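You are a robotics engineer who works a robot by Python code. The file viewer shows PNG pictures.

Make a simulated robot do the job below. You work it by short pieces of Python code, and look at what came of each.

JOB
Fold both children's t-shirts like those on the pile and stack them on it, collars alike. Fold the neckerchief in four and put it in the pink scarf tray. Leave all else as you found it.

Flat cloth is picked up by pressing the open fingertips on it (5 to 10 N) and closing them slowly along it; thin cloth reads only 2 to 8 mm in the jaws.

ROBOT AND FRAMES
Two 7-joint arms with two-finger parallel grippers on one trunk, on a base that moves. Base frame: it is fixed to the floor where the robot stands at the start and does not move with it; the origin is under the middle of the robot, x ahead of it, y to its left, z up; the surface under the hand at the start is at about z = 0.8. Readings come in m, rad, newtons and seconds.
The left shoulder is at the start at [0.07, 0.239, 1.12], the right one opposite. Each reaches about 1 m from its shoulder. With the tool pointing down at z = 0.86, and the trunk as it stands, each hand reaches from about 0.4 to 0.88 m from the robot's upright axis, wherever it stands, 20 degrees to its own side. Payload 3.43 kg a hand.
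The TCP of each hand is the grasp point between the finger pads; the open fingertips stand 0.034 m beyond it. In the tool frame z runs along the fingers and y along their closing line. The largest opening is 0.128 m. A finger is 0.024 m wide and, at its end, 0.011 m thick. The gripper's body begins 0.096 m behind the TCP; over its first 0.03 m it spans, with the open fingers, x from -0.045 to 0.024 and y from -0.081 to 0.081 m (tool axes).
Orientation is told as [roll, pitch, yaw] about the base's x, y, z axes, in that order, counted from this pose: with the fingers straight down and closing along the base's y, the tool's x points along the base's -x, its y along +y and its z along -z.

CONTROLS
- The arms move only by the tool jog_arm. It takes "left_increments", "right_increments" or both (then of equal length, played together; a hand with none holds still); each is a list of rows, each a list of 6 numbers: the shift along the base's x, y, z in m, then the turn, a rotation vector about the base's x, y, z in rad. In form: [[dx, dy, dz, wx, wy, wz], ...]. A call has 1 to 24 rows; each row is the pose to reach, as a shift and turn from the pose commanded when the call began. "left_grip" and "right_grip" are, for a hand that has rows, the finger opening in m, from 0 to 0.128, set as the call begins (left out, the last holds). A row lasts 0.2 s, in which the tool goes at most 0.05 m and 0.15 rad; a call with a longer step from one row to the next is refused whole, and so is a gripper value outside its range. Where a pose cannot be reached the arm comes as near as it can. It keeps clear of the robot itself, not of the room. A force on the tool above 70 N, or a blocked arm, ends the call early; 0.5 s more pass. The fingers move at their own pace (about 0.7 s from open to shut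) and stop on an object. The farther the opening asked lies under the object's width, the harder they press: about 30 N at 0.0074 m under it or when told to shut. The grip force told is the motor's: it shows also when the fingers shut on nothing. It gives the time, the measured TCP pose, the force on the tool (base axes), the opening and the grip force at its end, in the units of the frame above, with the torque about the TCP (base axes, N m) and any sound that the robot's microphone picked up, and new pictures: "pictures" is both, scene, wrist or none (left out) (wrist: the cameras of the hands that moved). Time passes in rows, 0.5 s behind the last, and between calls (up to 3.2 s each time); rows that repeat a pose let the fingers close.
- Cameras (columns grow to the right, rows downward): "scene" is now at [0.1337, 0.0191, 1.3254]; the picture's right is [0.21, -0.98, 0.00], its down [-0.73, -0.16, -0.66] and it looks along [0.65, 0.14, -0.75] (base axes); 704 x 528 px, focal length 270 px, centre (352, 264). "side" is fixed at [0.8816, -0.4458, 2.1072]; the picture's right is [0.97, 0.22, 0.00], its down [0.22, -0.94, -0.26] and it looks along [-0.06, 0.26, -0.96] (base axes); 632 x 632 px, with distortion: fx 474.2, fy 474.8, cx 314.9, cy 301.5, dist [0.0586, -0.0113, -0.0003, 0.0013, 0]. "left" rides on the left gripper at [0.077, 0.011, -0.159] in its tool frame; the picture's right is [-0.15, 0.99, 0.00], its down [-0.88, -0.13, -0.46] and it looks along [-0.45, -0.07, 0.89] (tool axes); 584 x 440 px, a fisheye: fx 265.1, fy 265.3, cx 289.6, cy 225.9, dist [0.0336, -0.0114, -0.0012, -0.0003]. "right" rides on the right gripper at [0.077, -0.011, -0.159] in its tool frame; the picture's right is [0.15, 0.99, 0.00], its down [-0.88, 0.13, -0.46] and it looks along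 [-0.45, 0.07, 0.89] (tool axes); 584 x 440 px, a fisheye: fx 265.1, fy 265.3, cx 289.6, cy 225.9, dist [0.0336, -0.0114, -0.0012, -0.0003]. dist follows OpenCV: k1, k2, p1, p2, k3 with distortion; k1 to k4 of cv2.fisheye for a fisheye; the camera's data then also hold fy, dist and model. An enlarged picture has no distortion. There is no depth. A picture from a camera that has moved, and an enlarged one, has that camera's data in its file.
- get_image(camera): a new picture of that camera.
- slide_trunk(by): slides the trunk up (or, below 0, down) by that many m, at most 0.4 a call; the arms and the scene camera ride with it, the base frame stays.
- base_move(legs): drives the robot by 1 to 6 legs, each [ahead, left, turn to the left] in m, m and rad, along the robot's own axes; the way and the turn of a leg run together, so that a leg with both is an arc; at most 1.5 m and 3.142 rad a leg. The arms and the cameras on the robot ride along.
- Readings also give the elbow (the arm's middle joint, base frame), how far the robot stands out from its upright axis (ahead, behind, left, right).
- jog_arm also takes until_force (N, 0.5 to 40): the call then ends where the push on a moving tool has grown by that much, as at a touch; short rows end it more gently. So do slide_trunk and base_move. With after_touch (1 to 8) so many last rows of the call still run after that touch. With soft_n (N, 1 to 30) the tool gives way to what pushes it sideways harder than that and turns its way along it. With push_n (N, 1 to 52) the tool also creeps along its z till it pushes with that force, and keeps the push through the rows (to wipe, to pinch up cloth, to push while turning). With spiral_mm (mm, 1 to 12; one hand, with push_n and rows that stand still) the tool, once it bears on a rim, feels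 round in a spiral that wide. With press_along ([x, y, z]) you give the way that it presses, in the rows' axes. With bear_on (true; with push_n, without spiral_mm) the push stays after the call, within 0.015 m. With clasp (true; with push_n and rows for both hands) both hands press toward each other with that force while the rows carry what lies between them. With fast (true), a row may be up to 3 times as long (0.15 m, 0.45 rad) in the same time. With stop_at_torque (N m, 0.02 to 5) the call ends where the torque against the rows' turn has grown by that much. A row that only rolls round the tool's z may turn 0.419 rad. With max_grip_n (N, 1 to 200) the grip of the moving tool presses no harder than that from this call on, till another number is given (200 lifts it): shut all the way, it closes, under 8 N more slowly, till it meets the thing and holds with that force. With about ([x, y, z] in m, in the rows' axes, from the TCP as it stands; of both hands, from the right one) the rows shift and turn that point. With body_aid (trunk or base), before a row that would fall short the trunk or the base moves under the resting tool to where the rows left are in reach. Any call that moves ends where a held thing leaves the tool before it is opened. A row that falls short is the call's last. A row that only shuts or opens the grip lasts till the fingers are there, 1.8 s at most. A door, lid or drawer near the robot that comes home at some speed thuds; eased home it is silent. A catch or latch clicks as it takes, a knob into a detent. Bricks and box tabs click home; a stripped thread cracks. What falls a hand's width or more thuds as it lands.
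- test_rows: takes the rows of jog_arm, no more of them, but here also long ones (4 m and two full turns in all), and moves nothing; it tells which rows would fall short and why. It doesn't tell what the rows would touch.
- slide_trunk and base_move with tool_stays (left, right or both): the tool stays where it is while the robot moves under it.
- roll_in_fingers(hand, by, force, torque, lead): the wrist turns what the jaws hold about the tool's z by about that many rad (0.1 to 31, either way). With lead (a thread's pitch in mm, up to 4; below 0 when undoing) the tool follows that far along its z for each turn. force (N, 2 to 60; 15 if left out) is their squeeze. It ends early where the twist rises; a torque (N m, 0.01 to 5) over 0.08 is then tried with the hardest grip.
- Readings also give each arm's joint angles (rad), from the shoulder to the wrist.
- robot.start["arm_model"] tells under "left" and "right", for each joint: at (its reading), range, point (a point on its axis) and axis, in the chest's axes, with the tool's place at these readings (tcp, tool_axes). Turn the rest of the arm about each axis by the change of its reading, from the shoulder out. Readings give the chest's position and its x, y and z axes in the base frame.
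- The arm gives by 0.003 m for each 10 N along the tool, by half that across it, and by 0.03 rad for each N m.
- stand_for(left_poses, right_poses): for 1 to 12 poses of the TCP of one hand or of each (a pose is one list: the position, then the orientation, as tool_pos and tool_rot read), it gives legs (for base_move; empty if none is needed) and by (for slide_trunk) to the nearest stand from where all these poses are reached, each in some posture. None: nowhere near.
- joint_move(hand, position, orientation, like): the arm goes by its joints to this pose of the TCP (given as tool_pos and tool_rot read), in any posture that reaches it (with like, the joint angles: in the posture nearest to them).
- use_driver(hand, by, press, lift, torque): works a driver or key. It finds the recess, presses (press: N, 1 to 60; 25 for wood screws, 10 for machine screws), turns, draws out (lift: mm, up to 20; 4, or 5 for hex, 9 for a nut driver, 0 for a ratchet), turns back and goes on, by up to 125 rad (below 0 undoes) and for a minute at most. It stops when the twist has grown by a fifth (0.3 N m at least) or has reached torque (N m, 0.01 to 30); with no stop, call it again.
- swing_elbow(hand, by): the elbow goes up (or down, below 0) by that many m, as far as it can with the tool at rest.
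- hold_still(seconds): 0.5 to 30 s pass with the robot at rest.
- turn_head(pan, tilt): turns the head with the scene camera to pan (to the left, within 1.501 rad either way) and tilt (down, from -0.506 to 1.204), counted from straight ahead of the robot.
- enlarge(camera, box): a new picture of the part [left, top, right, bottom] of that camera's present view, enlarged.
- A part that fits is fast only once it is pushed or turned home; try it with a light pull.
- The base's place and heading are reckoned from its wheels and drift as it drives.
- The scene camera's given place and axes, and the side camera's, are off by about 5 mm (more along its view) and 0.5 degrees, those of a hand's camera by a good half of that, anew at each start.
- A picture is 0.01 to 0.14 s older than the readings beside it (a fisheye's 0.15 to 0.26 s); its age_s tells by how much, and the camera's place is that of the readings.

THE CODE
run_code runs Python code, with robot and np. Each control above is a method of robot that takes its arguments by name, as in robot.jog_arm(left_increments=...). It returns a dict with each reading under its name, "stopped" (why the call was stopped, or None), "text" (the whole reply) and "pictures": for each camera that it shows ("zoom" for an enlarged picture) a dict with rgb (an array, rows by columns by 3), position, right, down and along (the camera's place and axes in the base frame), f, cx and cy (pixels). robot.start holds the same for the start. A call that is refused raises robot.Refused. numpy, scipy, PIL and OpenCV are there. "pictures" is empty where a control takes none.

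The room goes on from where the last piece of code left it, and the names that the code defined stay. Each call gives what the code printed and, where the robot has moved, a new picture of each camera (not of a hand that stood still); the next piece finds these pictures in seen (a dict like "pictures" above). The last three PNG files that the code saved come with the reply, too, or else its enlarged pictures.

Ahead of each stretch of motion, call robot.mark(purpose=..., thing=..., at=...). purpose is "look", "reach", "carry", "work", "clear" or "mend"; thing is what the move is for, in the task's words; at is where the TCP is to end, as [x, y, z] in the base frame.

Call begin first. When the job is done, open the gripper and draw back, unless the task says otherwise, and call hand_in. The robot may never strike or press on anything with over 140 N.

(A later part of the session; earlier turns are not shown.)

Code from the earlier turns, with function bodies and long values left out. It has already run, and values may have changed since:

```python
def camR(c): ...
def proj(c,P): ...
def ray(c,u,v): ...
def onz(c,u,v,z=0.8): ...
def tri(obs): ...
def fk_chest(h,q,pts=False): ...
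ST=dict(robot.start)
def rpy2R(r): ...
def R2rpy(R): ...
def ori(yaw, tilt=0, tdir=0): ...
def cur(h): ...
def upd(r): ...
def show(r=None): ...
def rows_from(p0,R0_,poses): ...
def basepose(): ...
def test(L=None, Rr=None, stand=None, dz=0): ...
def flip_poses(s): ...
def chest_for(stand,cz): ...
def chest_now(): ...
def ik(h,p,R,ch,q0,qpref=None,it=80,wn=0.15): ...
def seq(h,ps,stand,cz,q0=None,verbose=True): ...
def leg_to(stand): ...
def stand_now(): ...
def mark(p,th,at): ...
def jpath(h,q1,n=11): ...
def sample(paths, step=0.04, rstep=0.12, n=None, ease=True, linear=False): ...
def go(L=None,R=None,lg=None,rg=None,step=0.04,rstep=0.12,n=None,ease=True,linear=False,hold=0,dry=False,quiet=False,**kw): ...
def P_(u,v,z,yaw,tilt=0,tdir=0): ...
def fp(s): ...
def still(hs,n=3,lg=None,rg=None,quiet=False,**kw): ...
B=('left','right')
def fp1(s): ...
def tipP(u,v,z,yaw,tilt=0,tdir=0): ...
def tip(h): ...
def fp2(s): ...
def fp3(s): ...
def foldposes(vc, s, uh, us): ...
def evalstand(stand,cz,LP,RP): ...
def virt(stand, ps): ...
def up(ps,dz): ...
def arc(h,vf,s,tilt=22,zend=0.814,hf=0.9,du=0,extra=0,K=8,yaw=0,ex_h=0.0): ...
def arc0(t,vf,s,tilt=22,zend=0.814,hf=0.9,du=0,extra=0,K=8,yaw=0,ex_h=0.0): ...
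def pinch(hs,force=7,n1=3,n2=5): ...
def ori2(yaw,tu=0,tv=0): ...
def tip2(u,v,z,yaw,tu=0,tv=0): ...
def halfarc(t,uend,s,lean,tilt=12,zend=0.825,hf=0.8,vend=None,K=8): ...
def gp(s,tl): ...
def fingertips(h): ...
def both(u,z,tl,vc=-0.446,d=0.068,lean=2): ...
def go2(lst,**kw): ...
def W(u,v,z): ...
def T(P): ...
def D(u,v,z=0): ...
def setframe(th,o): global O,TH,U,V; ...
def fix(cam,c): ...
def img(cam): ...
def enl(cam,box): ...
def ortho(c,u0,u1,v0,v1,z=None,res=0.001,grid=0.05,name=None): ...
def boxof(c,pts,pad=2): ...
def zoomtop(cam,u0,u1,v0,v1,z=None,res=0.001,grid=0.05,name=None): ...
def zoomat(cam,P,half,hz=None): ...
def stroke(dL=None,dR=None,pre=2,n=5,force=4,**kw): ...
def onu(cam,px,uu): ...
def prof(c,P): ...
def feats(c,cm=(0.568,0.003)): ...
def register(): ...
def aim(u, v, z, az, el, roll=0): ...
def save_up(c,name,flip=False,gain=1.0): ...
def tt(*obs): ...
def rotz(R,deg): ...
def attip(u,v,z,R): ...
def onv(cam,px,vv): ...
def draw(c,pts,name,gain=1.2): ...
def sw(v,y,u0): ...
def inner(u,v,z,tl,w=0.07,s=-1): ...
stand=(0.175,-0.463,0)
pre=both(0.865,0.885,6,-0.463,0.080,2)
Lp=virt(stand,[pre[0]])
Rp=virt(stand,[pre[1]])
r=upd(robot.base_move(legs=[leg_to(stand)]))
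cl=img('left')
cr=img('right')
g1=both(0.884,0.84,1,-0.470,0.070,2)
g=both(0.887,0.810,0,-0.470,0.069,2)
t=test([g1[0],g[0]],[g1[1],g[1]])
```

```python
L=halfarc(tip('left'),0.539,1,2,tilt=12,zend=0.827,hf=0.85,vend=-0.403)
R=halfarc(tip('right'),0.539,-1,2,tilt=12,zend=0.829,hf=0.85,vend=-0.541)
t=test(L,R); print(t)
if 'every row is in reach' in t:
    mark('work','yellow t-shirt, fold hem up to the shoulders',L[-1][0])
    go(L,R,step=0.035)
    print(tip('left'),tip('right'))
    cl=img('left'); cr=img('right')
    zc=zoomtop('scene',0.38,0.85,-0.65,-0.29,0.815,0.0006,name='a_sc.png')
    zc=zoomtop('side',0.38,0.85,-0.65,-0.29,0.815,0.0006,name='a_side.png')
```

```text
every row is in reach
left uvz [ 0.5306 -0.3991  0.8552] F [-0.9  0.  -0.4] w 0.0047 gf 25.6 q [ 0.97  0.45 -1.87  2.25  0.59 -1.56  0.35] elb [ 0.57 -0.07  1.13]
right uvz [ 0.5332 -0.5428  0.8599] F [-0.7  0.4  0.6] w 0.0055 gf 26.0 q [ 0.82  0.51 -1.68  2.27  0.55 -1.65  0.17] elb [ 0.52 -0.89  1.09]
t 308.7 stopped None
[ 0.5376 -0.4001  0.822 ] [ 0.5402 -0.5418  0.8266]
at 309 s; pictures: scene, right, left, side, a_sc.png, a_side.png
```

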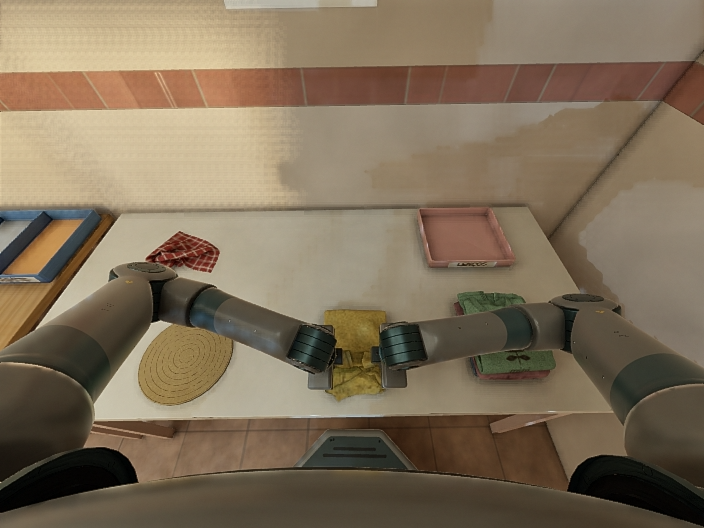

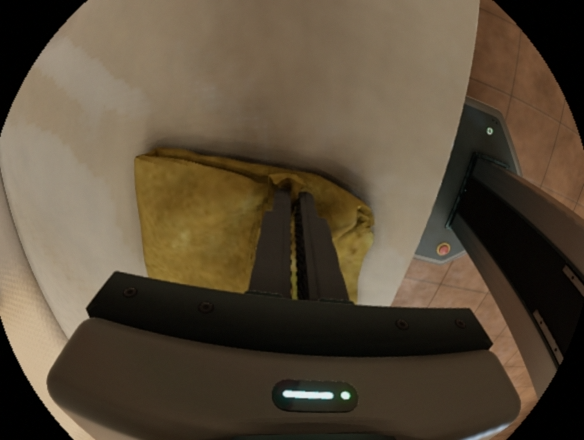

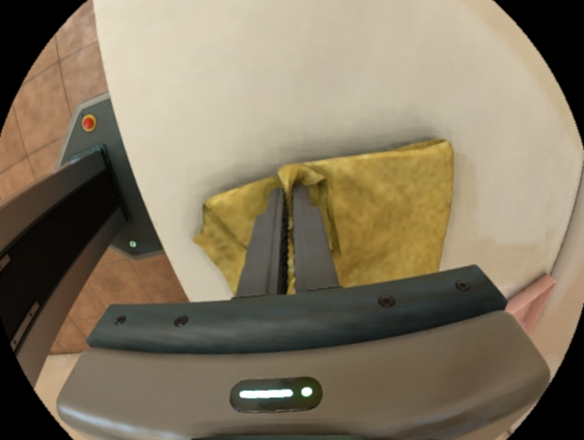

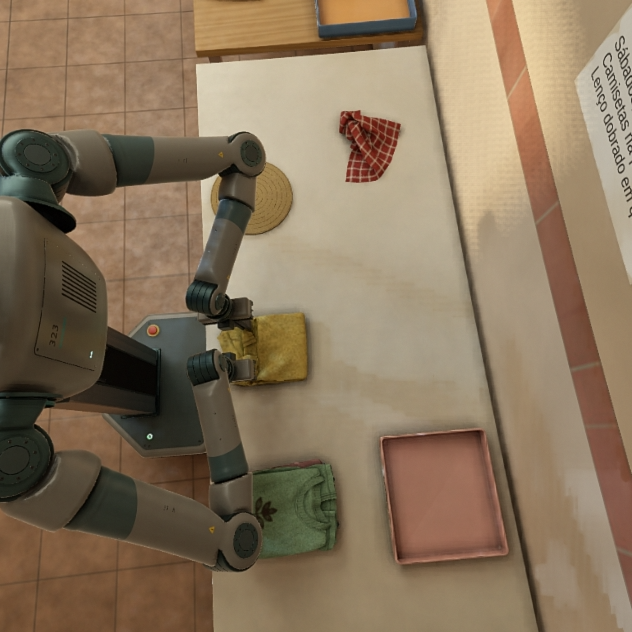

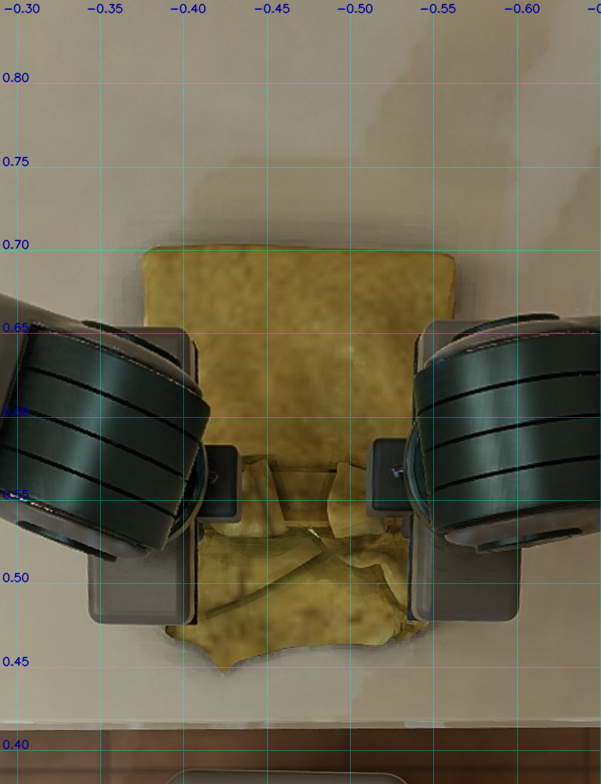

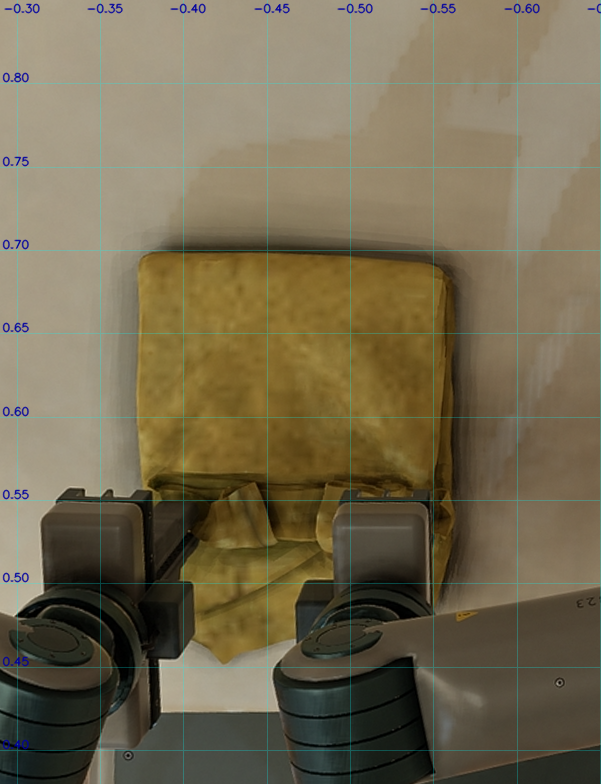

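```python
mark('work','yellow t-shirt, let go of the hem',cur('left')[0])
a=both(0.543,0.835,4,-0.471,0.069,2); b=both(0.545,0.842,-6,-0.471,0.069,2)
t=test([a[0],b[0]],[a[1],b[1]]); print(t)
still(B,1,lg=0.03,rg=0.03,quiet=True)
go2([a,b],lg=0.08,rg=0.08,n=4)
print(tip('left'),tip('right'))
zl=zoomat('left',W(0.55,-0.41,0.82),0.09); save_up(zl,'a_1.png')
zr=zoomat('right',W(0.55,-0.53,0.82),0.09); save_up(zr,'a_2.png')
zc=zoomtop('scene',0.38,0.85,-0.65,-0.29,0.822,0.0006,name='a_sc.png')
```

```text
every row is in reach
left uvz [ 0.5518 -0.4025  0.8748] F [-1.3 -0.2 -0.8] w 0.0797 gf 0.0 q [ 1.06  0.47 -1.75  2.1   1.07 -1.42  0.14] elb [ 0.59 -0.06  1.16]
right uvz [ 0.5466 -0.5387  0.8769] F [ 0.6  0.  -0.3] w 0.08 gf 0.0 q [ 0.89  0.5  -1.55  2.13  1.   -1.59  0.02] elb [ 0.55 -0.88  1.12]
t 315.2 stopped None
[ 0.5482 -0.4037  0.841 ] [ 0.5432 -0.5375  0.8431]
at 315 s; pictures: scene, right, left, side, a_1.png, a_2.png, a_sc.png
```

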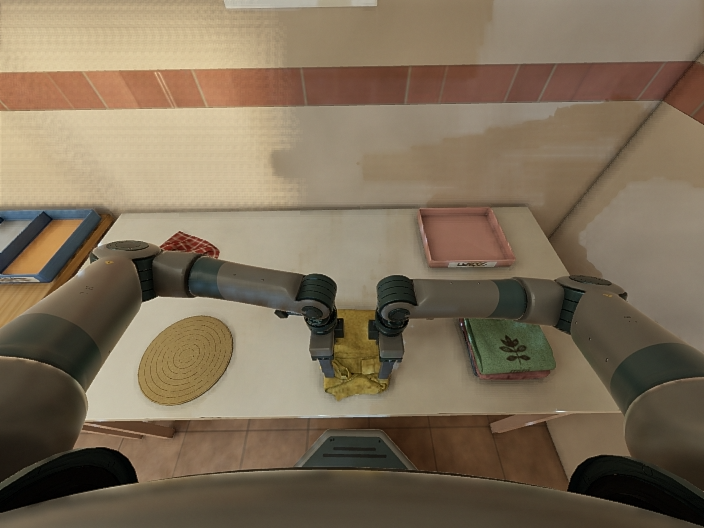

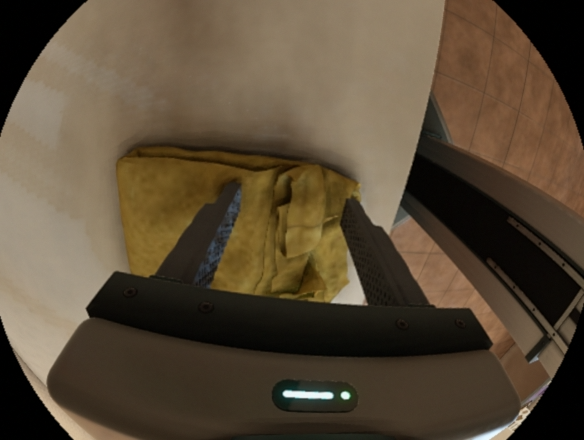

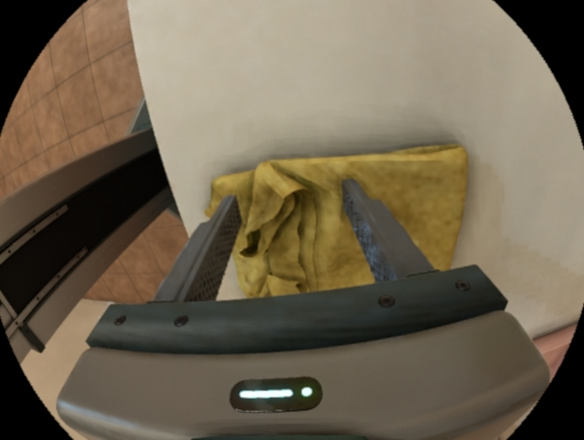

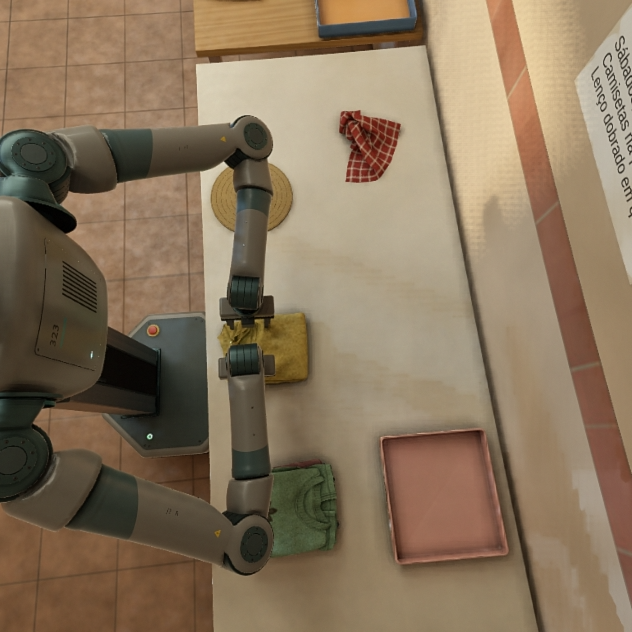

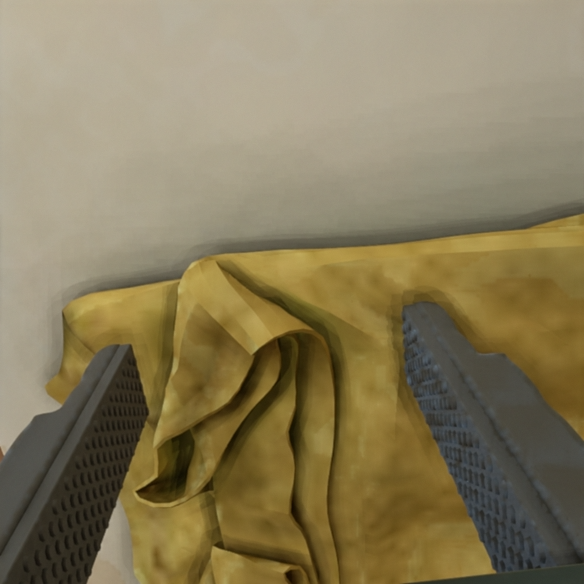

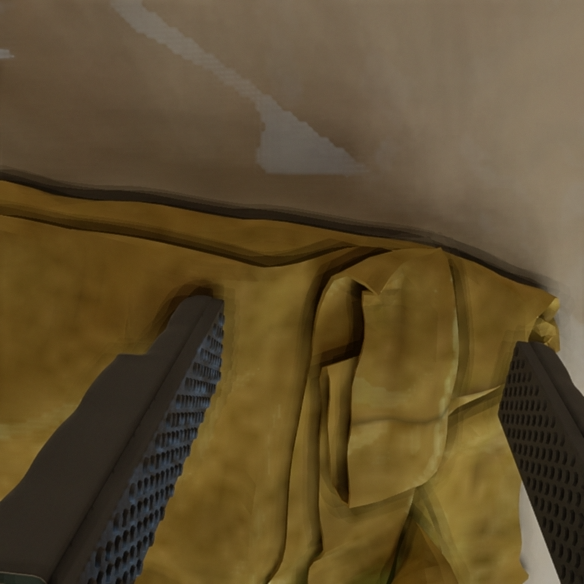

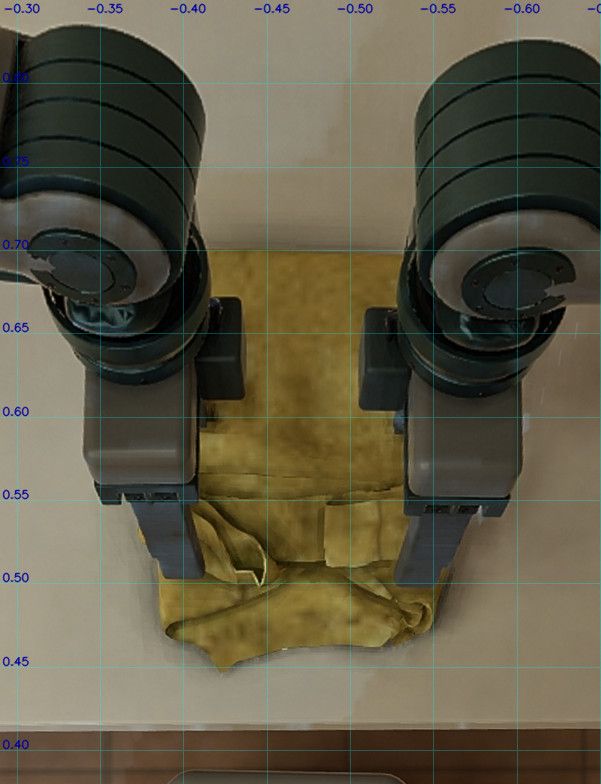

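```python
def far(u,z,tl,w=0.08,vc=-0.471,d=0.066,dz=0.002):
    a=np.radians(tl); q=w/2+0.0055
    l=both(u-q*np.cos(a),z-q*np.sin(a),tl,vc,d,2); r=both(u-q*np.cos(a),z+dz-q*np.sin(a),tl,vc,d,2)
    return l[0],r[1]
P=[far(0.586,0.826,-10,d=0.068),far(0.574,0.820,-12,d=0.068),far(0.545,0.821,-13,d=0.068)]
t=test([p[0] for p in P],[p[1] for p in P]); print(t)
mark('work','yellow t-shirt, roll the hem out',P[-1][0][0])
go2(P,step=0.012)
zl=zoomat('left',W(0.54,-0.41,0.82),0.1); save_up(zl,'a_1.png')
zr=zoomat('right',W(0.54,-0.53,0.82),0.1); save_up(zr,'a_2.png')
zc=zoomtop('scene',0.38,0.85,-0.65,-0.29,0.822,0.0006,name='a_sc.png')
```

```text
every row is in reach
left uvz [ 0.5075 -0.4034  0.864 ] F [1.1 0.7 1.6] w 0.0797 gf 0.2 q [ 1.02  0.47 -1.76  2.1   1.14 -1.4   0.14] elb [ 0.58 -0.06  1.15]
right uvz [ 0.5082 -0.5406  0.8635] F [ 0.5 -0.2  0.6] w 0.08 gf 0.2 q [ 0.85  0.51 -1.55  2.11  1.08 -1.57  0.01] elb [ 0.53 -0.88  1.1 ]
t 317.7 stopped None
at 318 s; pictures: scene, right, left, side, a_1.png, a_2.png, a_sc.png
```

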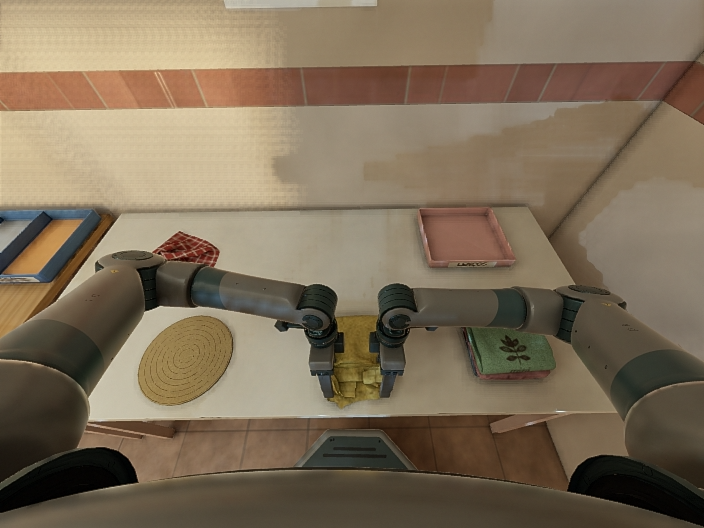

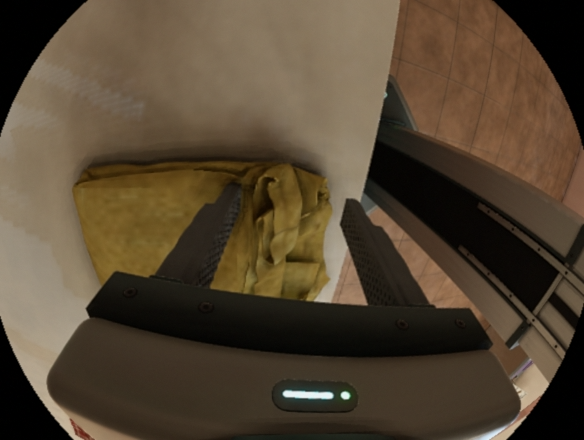

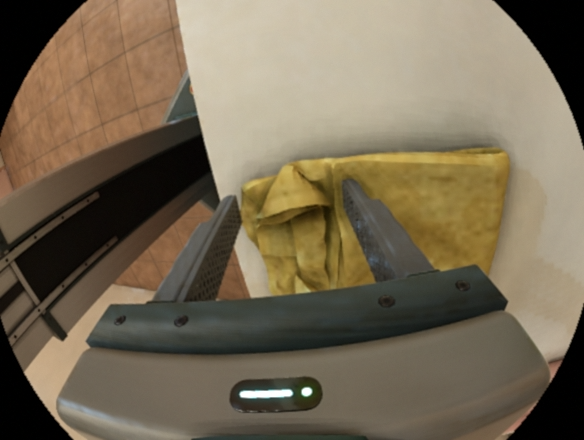

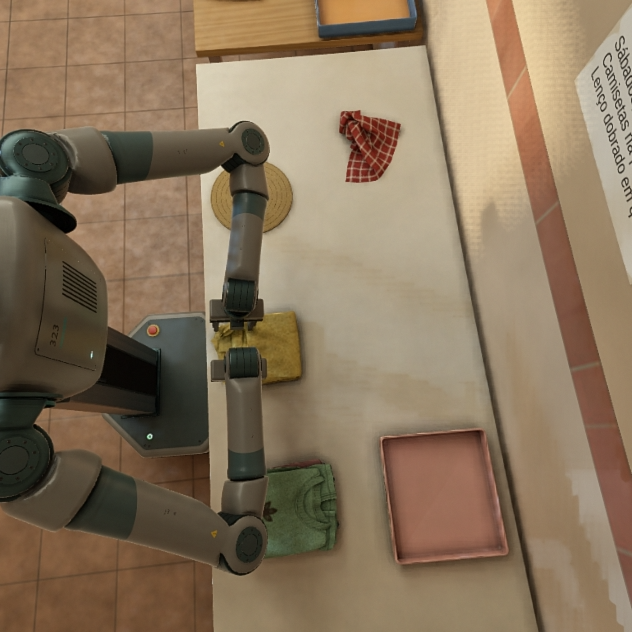

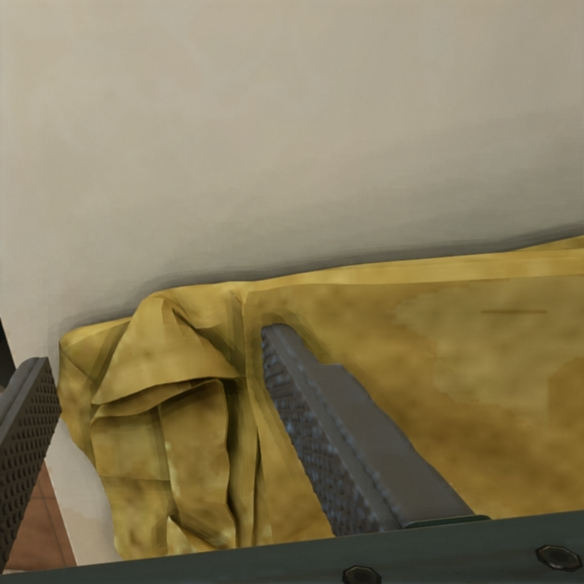

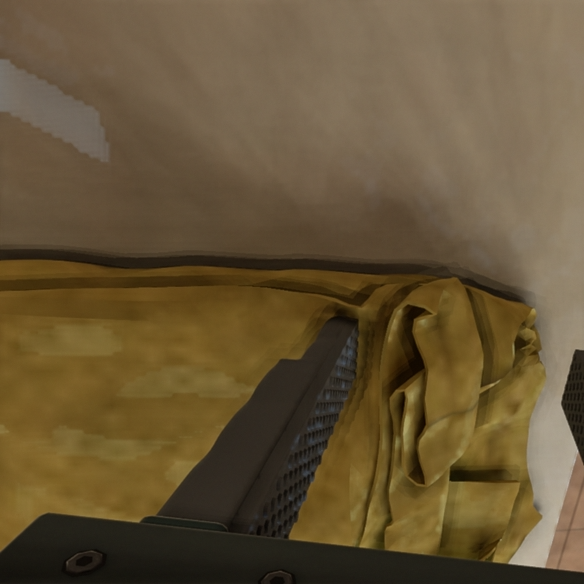

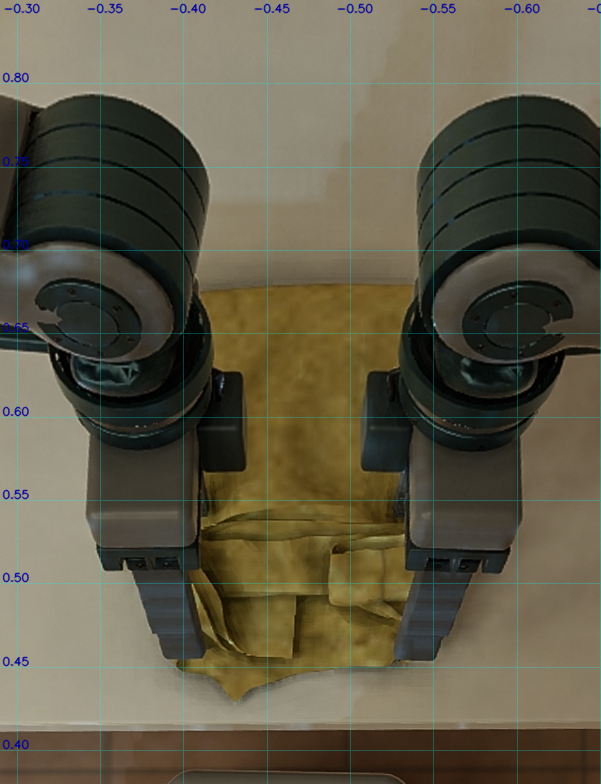

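```python
a=both(0.503,0.858,-8,-0.471,0.068,2); b=both(0.535,0.862,-2,-0.471,0.067,2); c=both(0.556,0.845,0,-0.471,0.066,2); d=both(0.553,0.818,0,-0.471,0.066,2)
t=test([x[0] for x in(a,b,c,d)],[x[1] for x in(a,b,c,d)]); print(t)
mark('work','yellow t-shirt, roll the hem out',d[0][0])
go2([a],n=2,quiet=True)
go2([b,c,d],lg=0.0,rg=0.0,step=0.014)
print(tip('left'),tip('right'))
zl=zoomat('left',W(0.54,-0.41,0.82),0.1); save_up(zl,'a_1.png')
zr=zoomat('right',W(0.54,-0.53,0.82),0.1); save_up(zr,'a_2.png')
```

```text
every row is in reach
left uvz [ 0.5531 -0.4032  0.8522] F [0.1 0.3 0.9] w 0.0 gf 24.2 q [ 1.03  0.46 -1.8   2.11  0.9  -1.41  0.18] elb [ 0.59 -0.06  1.15]
right uvz [ 0.5537 -0.5366  0.8525] F [1.1 0.  0. ] w 0.0002 gf 0.6 q [ 0.87  0.5  -1.6   2.12  0.85 -1.55  0.04] elb [ 0.54 -0.88  1.11]
t 320.9 stopped None
[ 0.553  -0.4043  0.8182] [ 0.5537 -0.5355  0.8185]
at 321 s; pictures: scene, right, left, side, a_1.png, a_2.png
```

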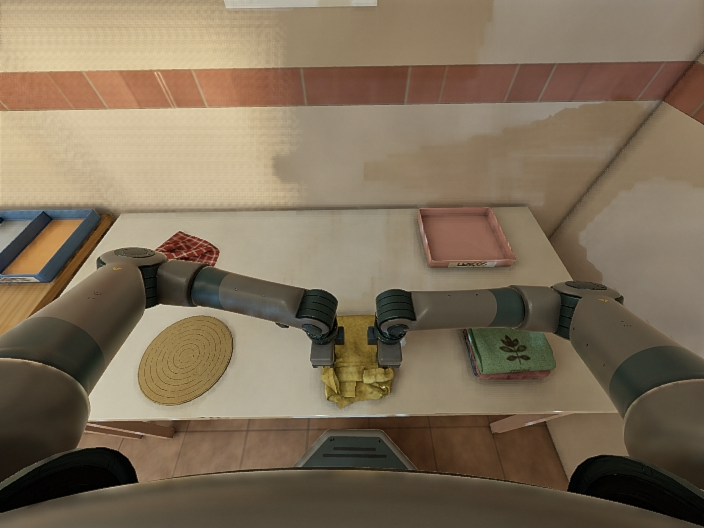

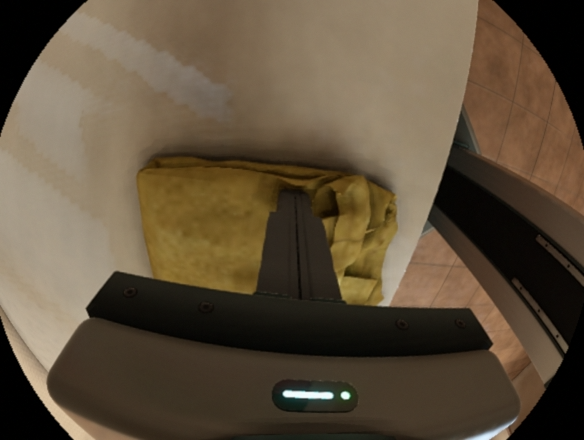

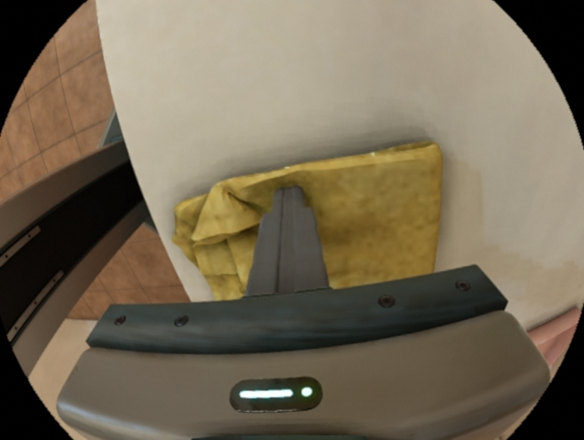

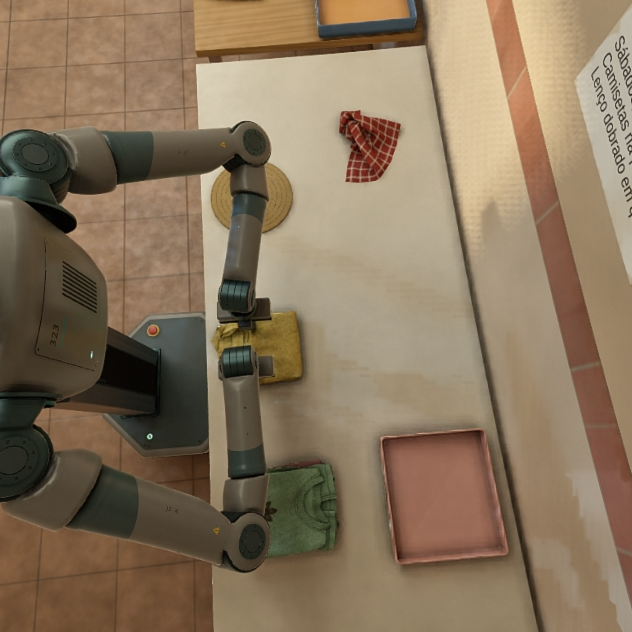

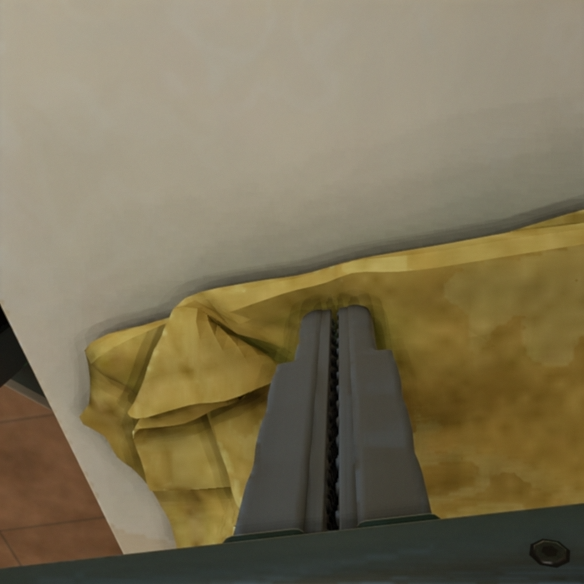

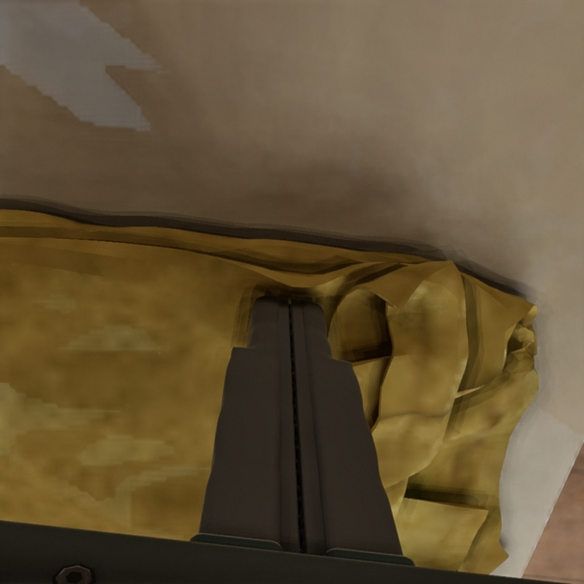

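```python
still(B,3,lg=0.125,rg=0.125)
zl=zoomat('left',W(0.52,-0.41,0.82),0.11); save_up(zl,'a_1.png')
zr=zoomat('right',W(0.52,-0.53,0.82),0.11); save_up(zr,'a_2.png')
zc=zoomtop('scene',0.38,0.85,-0.65,-0.29,0.822,0.0006,name='a_sc.png')
```

```text
left uvz [ 0.5526 -0.4034  0.8525] F [-1.  -0.2 -0.4] w 0.1251 gf 0.0 q [ 1.03  0.46 -1.8   2.12  0.9  -1.42  0.19] elb [ 0.59 -0.06  1.15]
right uvz [ 0.5542 -0.5366  0.8526] F [ 0.2  0.1 -0.3] w 0.1248 gf 0.1 q [ 0.87  0.5  -1.6   2.12  0.86 -1.55  0.04] elb [ 0.54 -0.88  1.11]
t 322.6 stopped None
at 323 s; pictures: scene, right, left, side, a_1.png, a_2.png, a_sc.png
```

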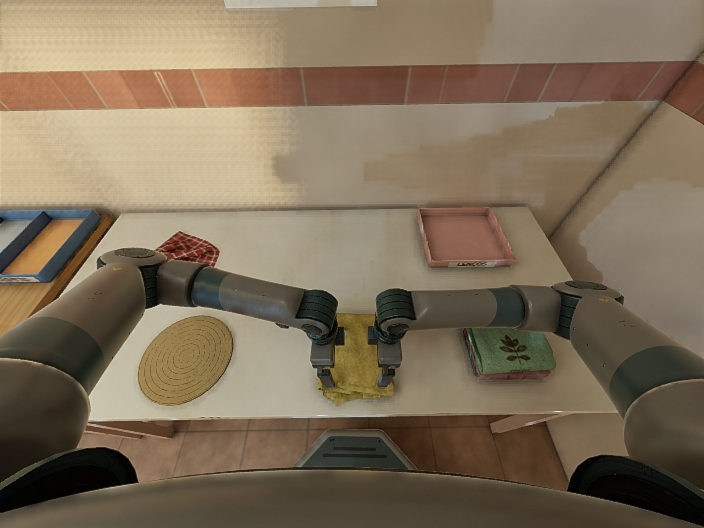

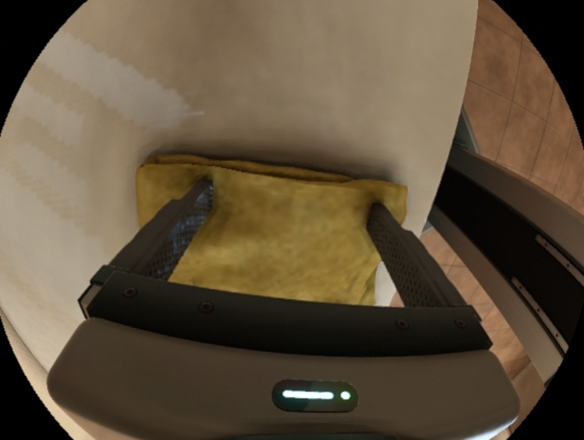

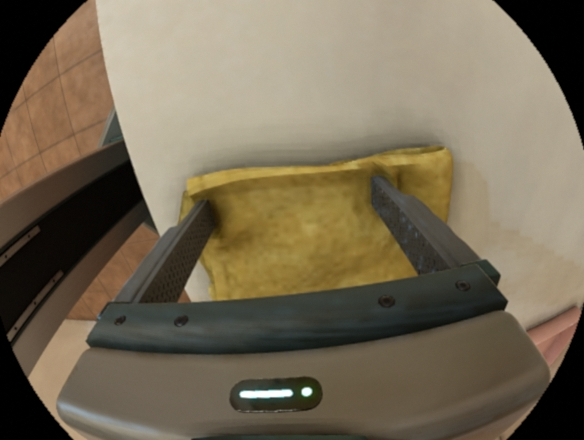

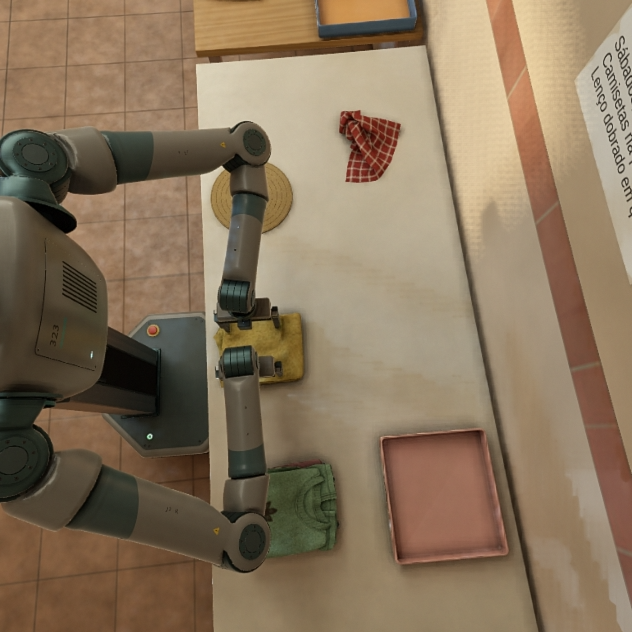

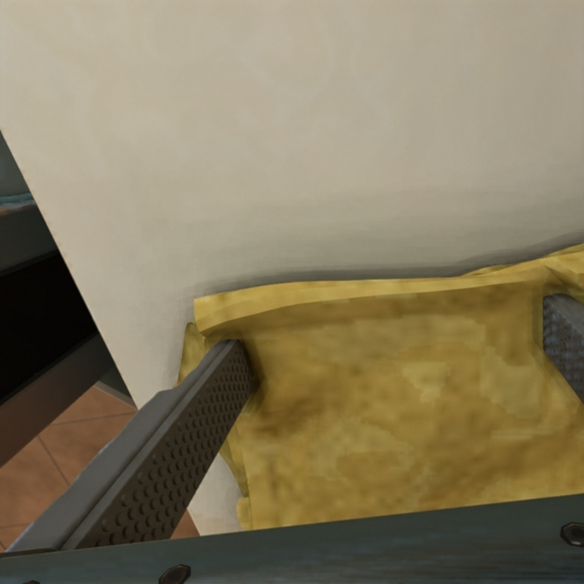

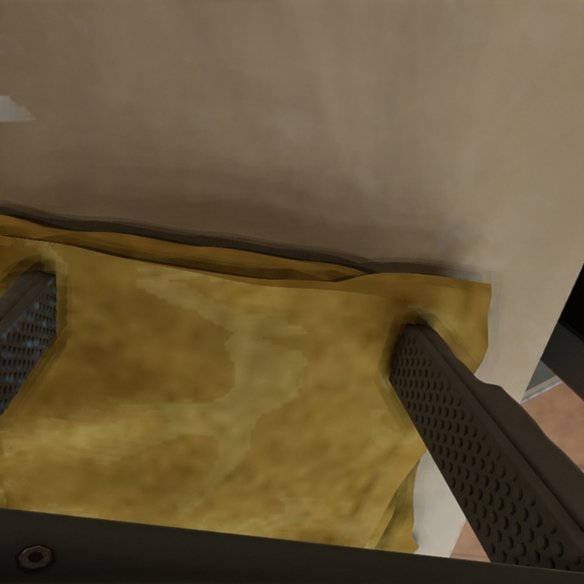

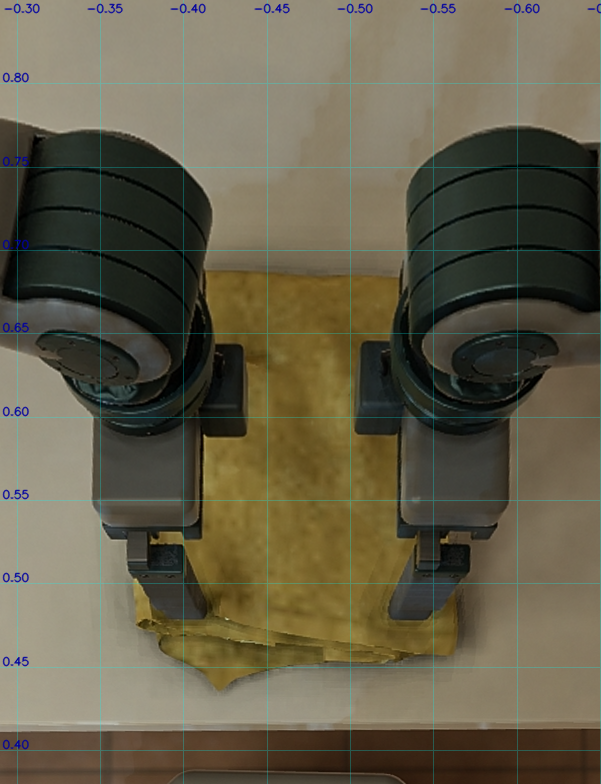

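```python
a=both(0.458,0.812,0,-0.471,0.066,2)
t=test([a[0]],[a[1]]); print(t)
if 'every row is in reach' in t:
    mark('work','yellow t-shirt, slide to the table edge',a[0][0])
    still(B,3,push_n=4)
    print(tip('left'),tip('right'))
    stroke((-0.095,0),(-0.095,0),pre=1,n=9,force=4)
    print(tip('left'),tip('right'))
    zl=zoomat('left',W(0.43,-0.41,0.81),0.11); save_up(zl,'a_1.png')
    zr=zoomat('right',W(0.43,-0.53,0.81),0.11); save_up(zr,'a_2.png')
    zc=zoomtop('side',0.3,0.75,-0.65,-0.29,0.815,0.0006,name='a_sc.png')
```

```text
every row is in reach
left uvz [ 0.5538 -0.4036  0.8499] F [-0.3  0.6  1. ] w 0.125 gf 0.1 q [ 1.03  0.46 -1.8   2.11  0.9  -1.41  0.18] elb [ 0.58 -0.06  1.15]
right uvz [ 0.5544 -0.5391  0.8496] F [-0.2 -0.2  1.5] w 0.1248 gf 0.1 q [ 0.87  0.5  -1.6   2.11  0.85 -1.54  0.03] elb [ 0.54 -0.88  1.11]
t 323.6 stopped None
[ 0.5538 -0.4047  0.8159] [ 0.5543 -0.538   0.8156]
left uvz [ 0.4588 -0.4046  0.8448] F [ 0.6  0.1 -0.3] w 0.1252 gf 0.1 q [ 0.91  0.44 -1.87  2.28  0.72 -1.54  0.38] elb [ 0.56 -0.07  1.11]
right uvz [ 0.4592 -0.5378  0.845 ] F [0.4 0.8 1.7] w 0.125 gf 0.5 q [ 0.75  0.49 -1.68  2.29  0.68 -1.65  0.21] elb [ 0.5  -0.88  1.07]
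t 326.2 stopped None
[ 0.459  -0.4057  0.8108] [ 0.4593 -0.5366  0.811 ]
at 327 s; pictures: scene, right, left, side, a_1.png, a_2.png, a_sc.png
```

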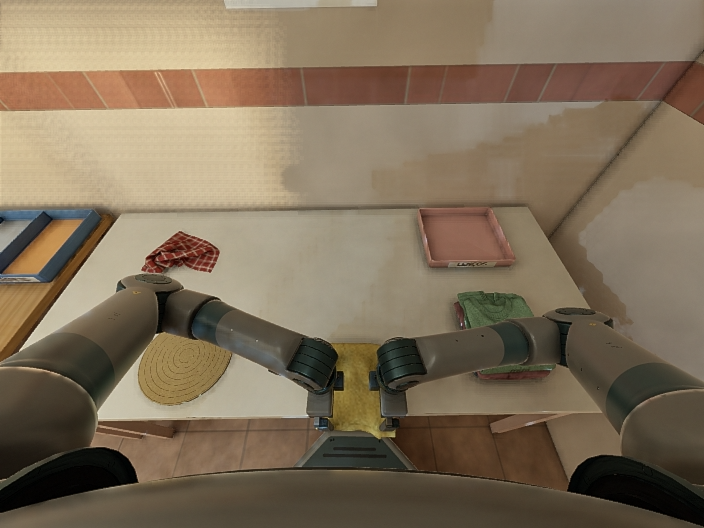

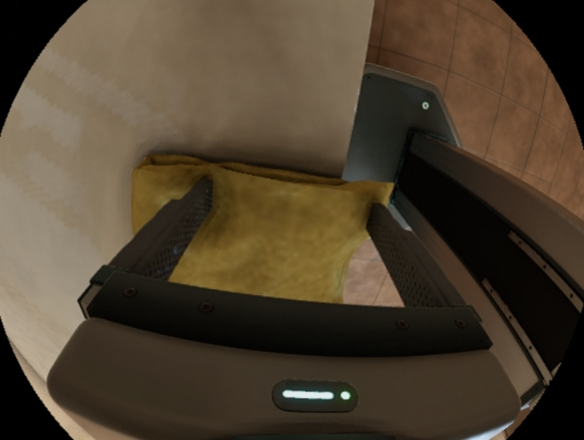

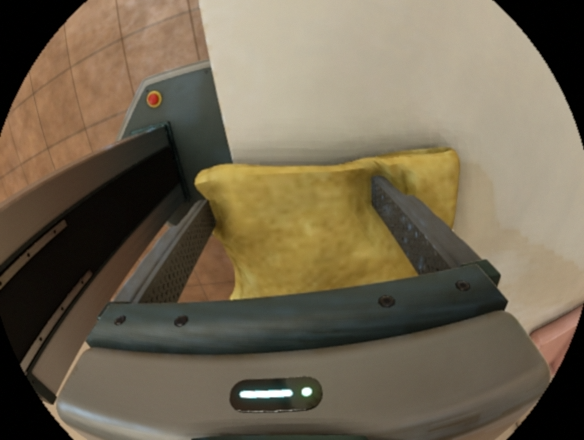

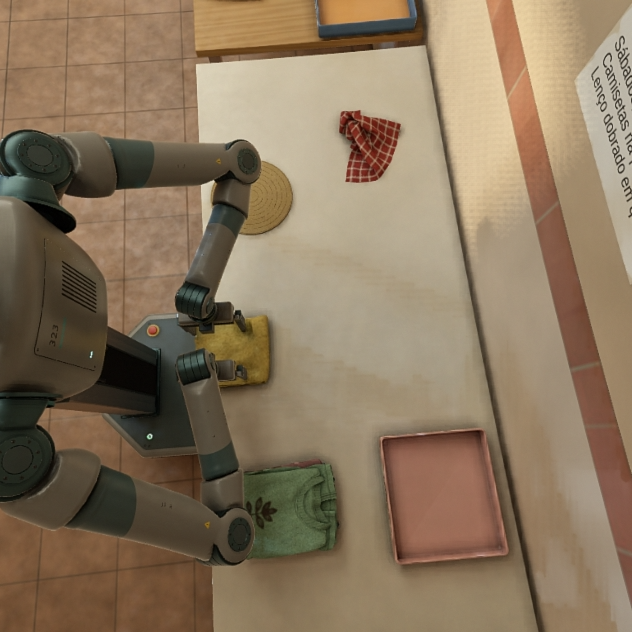

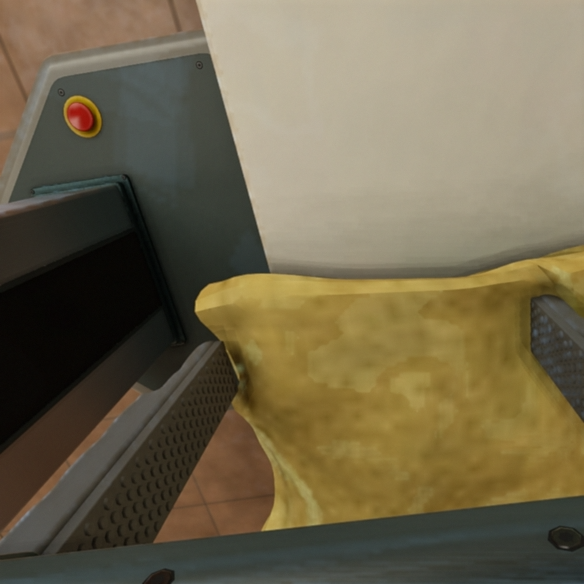

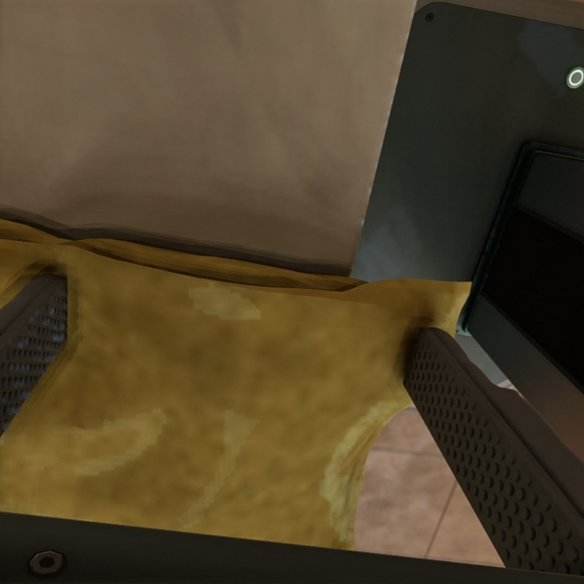

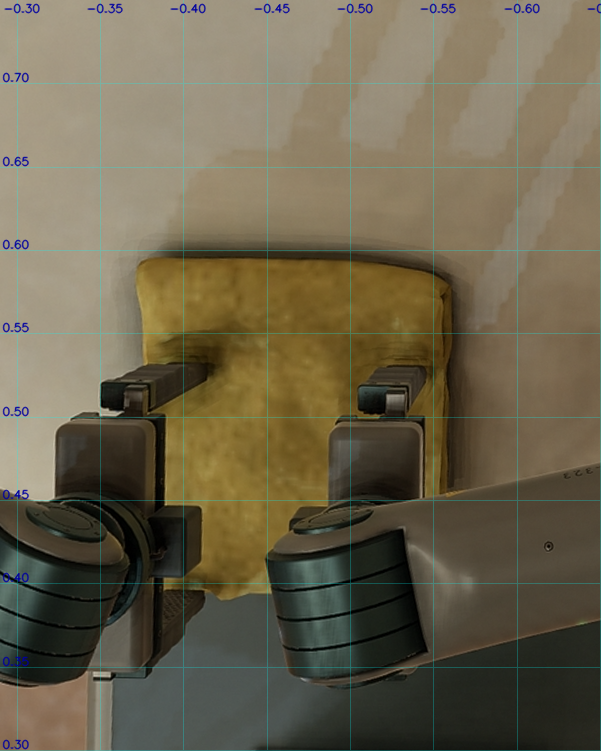

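```python
VC=-0.470
a=both(0.459,0.845,2,VC,0.067,2); b=both(0.485,0.885,22,VC,0.067,2)
t=test([a[0],b[0]],[a[1],b[1]]); print(t)
st=(-0.10,VC,0)
seq=[both(0.27,0.86,50,VC,0.066,2),both(0.315,0.80,80,VC,0.066,2),both(0.345,0.785,92,VC,0.066,2),both(0.44,0.785,92,VC,0.066,2)]
print(test([x[0] for x in seq],[x[1] for x in seq],stand=st))
print(leg_to(st))
```

```text
right hand would fall short: row 2 (row 2: joint 4 at its end (1 is at the shoulder); short by 0.004 m and 0.035 rad; the last pose is in reach with the trunk moved by 0.05 m; with body_aid the robot looks for a place from which the rows are in reach)
every row is in reach
[-0.27183367806542363, -0.0077328855405798085, 0.010697677473702705]
at 327 s; pictures: scene, side
```

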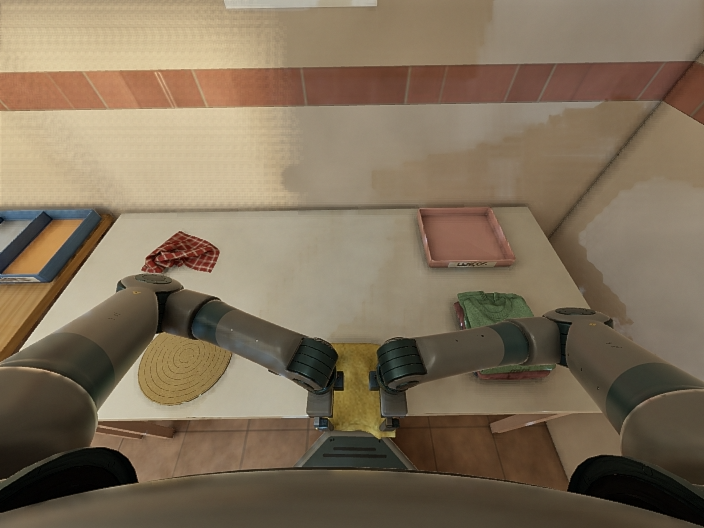

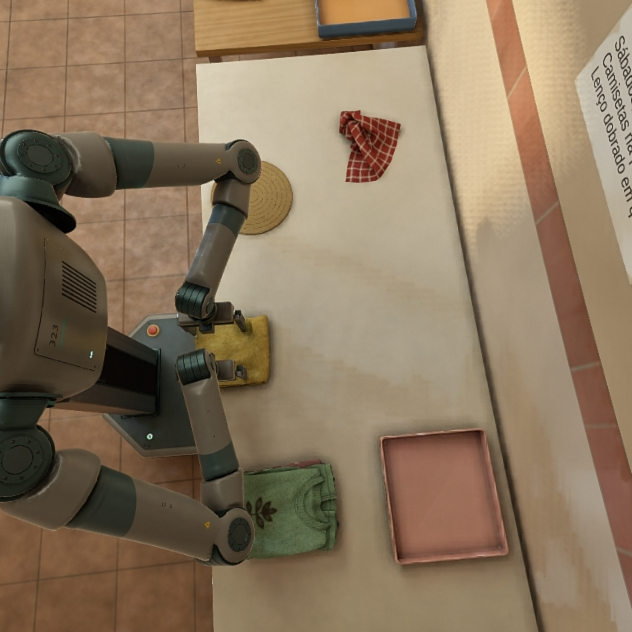

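```python
a=both(0.459,0.84,0,VC,0.067,2); b=both(0.485,0.872,8,VC,0.067,2)
t=test([a[0],b[0]],[a[1],b[1]]); print(t)
if 'every row is in reach' in t:
    mark('clear','yellow t-shirt',b[0][0])
    go2([a,b],step=0.025,lg=0.11,rg=0.11)
    mark('reach','yellow t-shirt, overhanging shoulder end',seq[2][0][0])
    r=upd(robot.base_move(legs=[leg_to(st)])); show(r)
    register()
    seq=[both(0.28,0.84,50,VC,0.066,2),both(0.322,0.795,80,VC,0.066,2),both(0.345,0.785,92,VC,0.066,2)]
    t=test([x[0] for x in seq],[x[1] for x in seq]); print(t)
    if 'every row is in reach' in t:
        go2(seq,step=0.04,rstep=0.14)
        print(tip('left'),tip('right'))
        zl=zoomat('left',W(0.41,-0.42,0.79),0.08); save_up(zl,'a_1.png')
        zr=zoomat('right',W(0.41,-0.52,0.79),0.08); save_up(zr,'a_2.png')
        zs=zoomat('scene',W(0.44,-0.47,0.79),0.15); save_up(zs,'a_3.png')
```

```text
every row is in reach
left uvz [ 0.4793 -0.4003  0.9053] F [ 0.3 -0.1 -0.2] w 0.1103 gf 0.1 q [ 0.98  0.42 -1.83  2.43  0.7  -1.7   0.47] elb [ 0.58 -0.08  1.13]
right uvz [ 0.4791 -0.537   0.9054] F [-0.1 -0.3 -0.3] w 0.1101 gf 0.1 q [ 0.82  0.47 -1.66  2.43  0.65 -1.8   0.29] elb [ 0.52 -0.87  1.09]
t 328.0 stopped None
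left uvz [ 0.2058 -0.404   0.9067] F [-0.6  0.3 -0.3] w 0.1103 gf 0.1 q [ 0.98  0.42 -1.83  2.43  0.7  -1.7   0.47] elb [ 0.31 -0.09  1.13]
right uvz [ 0.2079 -0.5416  0.9066] F [-0.4  0.6  0.1] w 0.1101 gf 0.0 q [ 0.82  0.47 -1.66  2.43  0.65 -1.8   0.29] elb [ 0.26 -0.87  1.09]
t 330.3 stopped None
fit (array([ 0.4056, -0.0057]), 14, array([0.5693, 0.0025]), 40) dTH -2.69 O [0.0178 0.0144 0.    ] stand (np.float64(-0.0966), np.float64(-0.4613), np.float64(-0.87))
every row is in reach
left uvz [ 0.3118 -0.4045  0.7844] F [-0.9  0.   0.4] w 0.1103 gf 0.0 q [ 0.5   0.25 -2.13  1.45 -1.06 -1.88  0.59] elb [ 0.17 -0.15  0.98]
right uvz [ 0.3091 -0.537   0.7832] F [-0.1 -1.1  0. ] w 0.1101 gf 0.0 q [ 0.38  0.34 -1.93  1.46 -1.24 -1.72  0.53] elb [ 0.12 -0.81  0.97]
t 333.3 stopped None
[ 0.3457 -0.4057  0.7856] [ 0.3431 -0.536   0.7846]
at 333 s; pictures: scene, right, left, side, a_1.png, a_2.png, a_3.png
```

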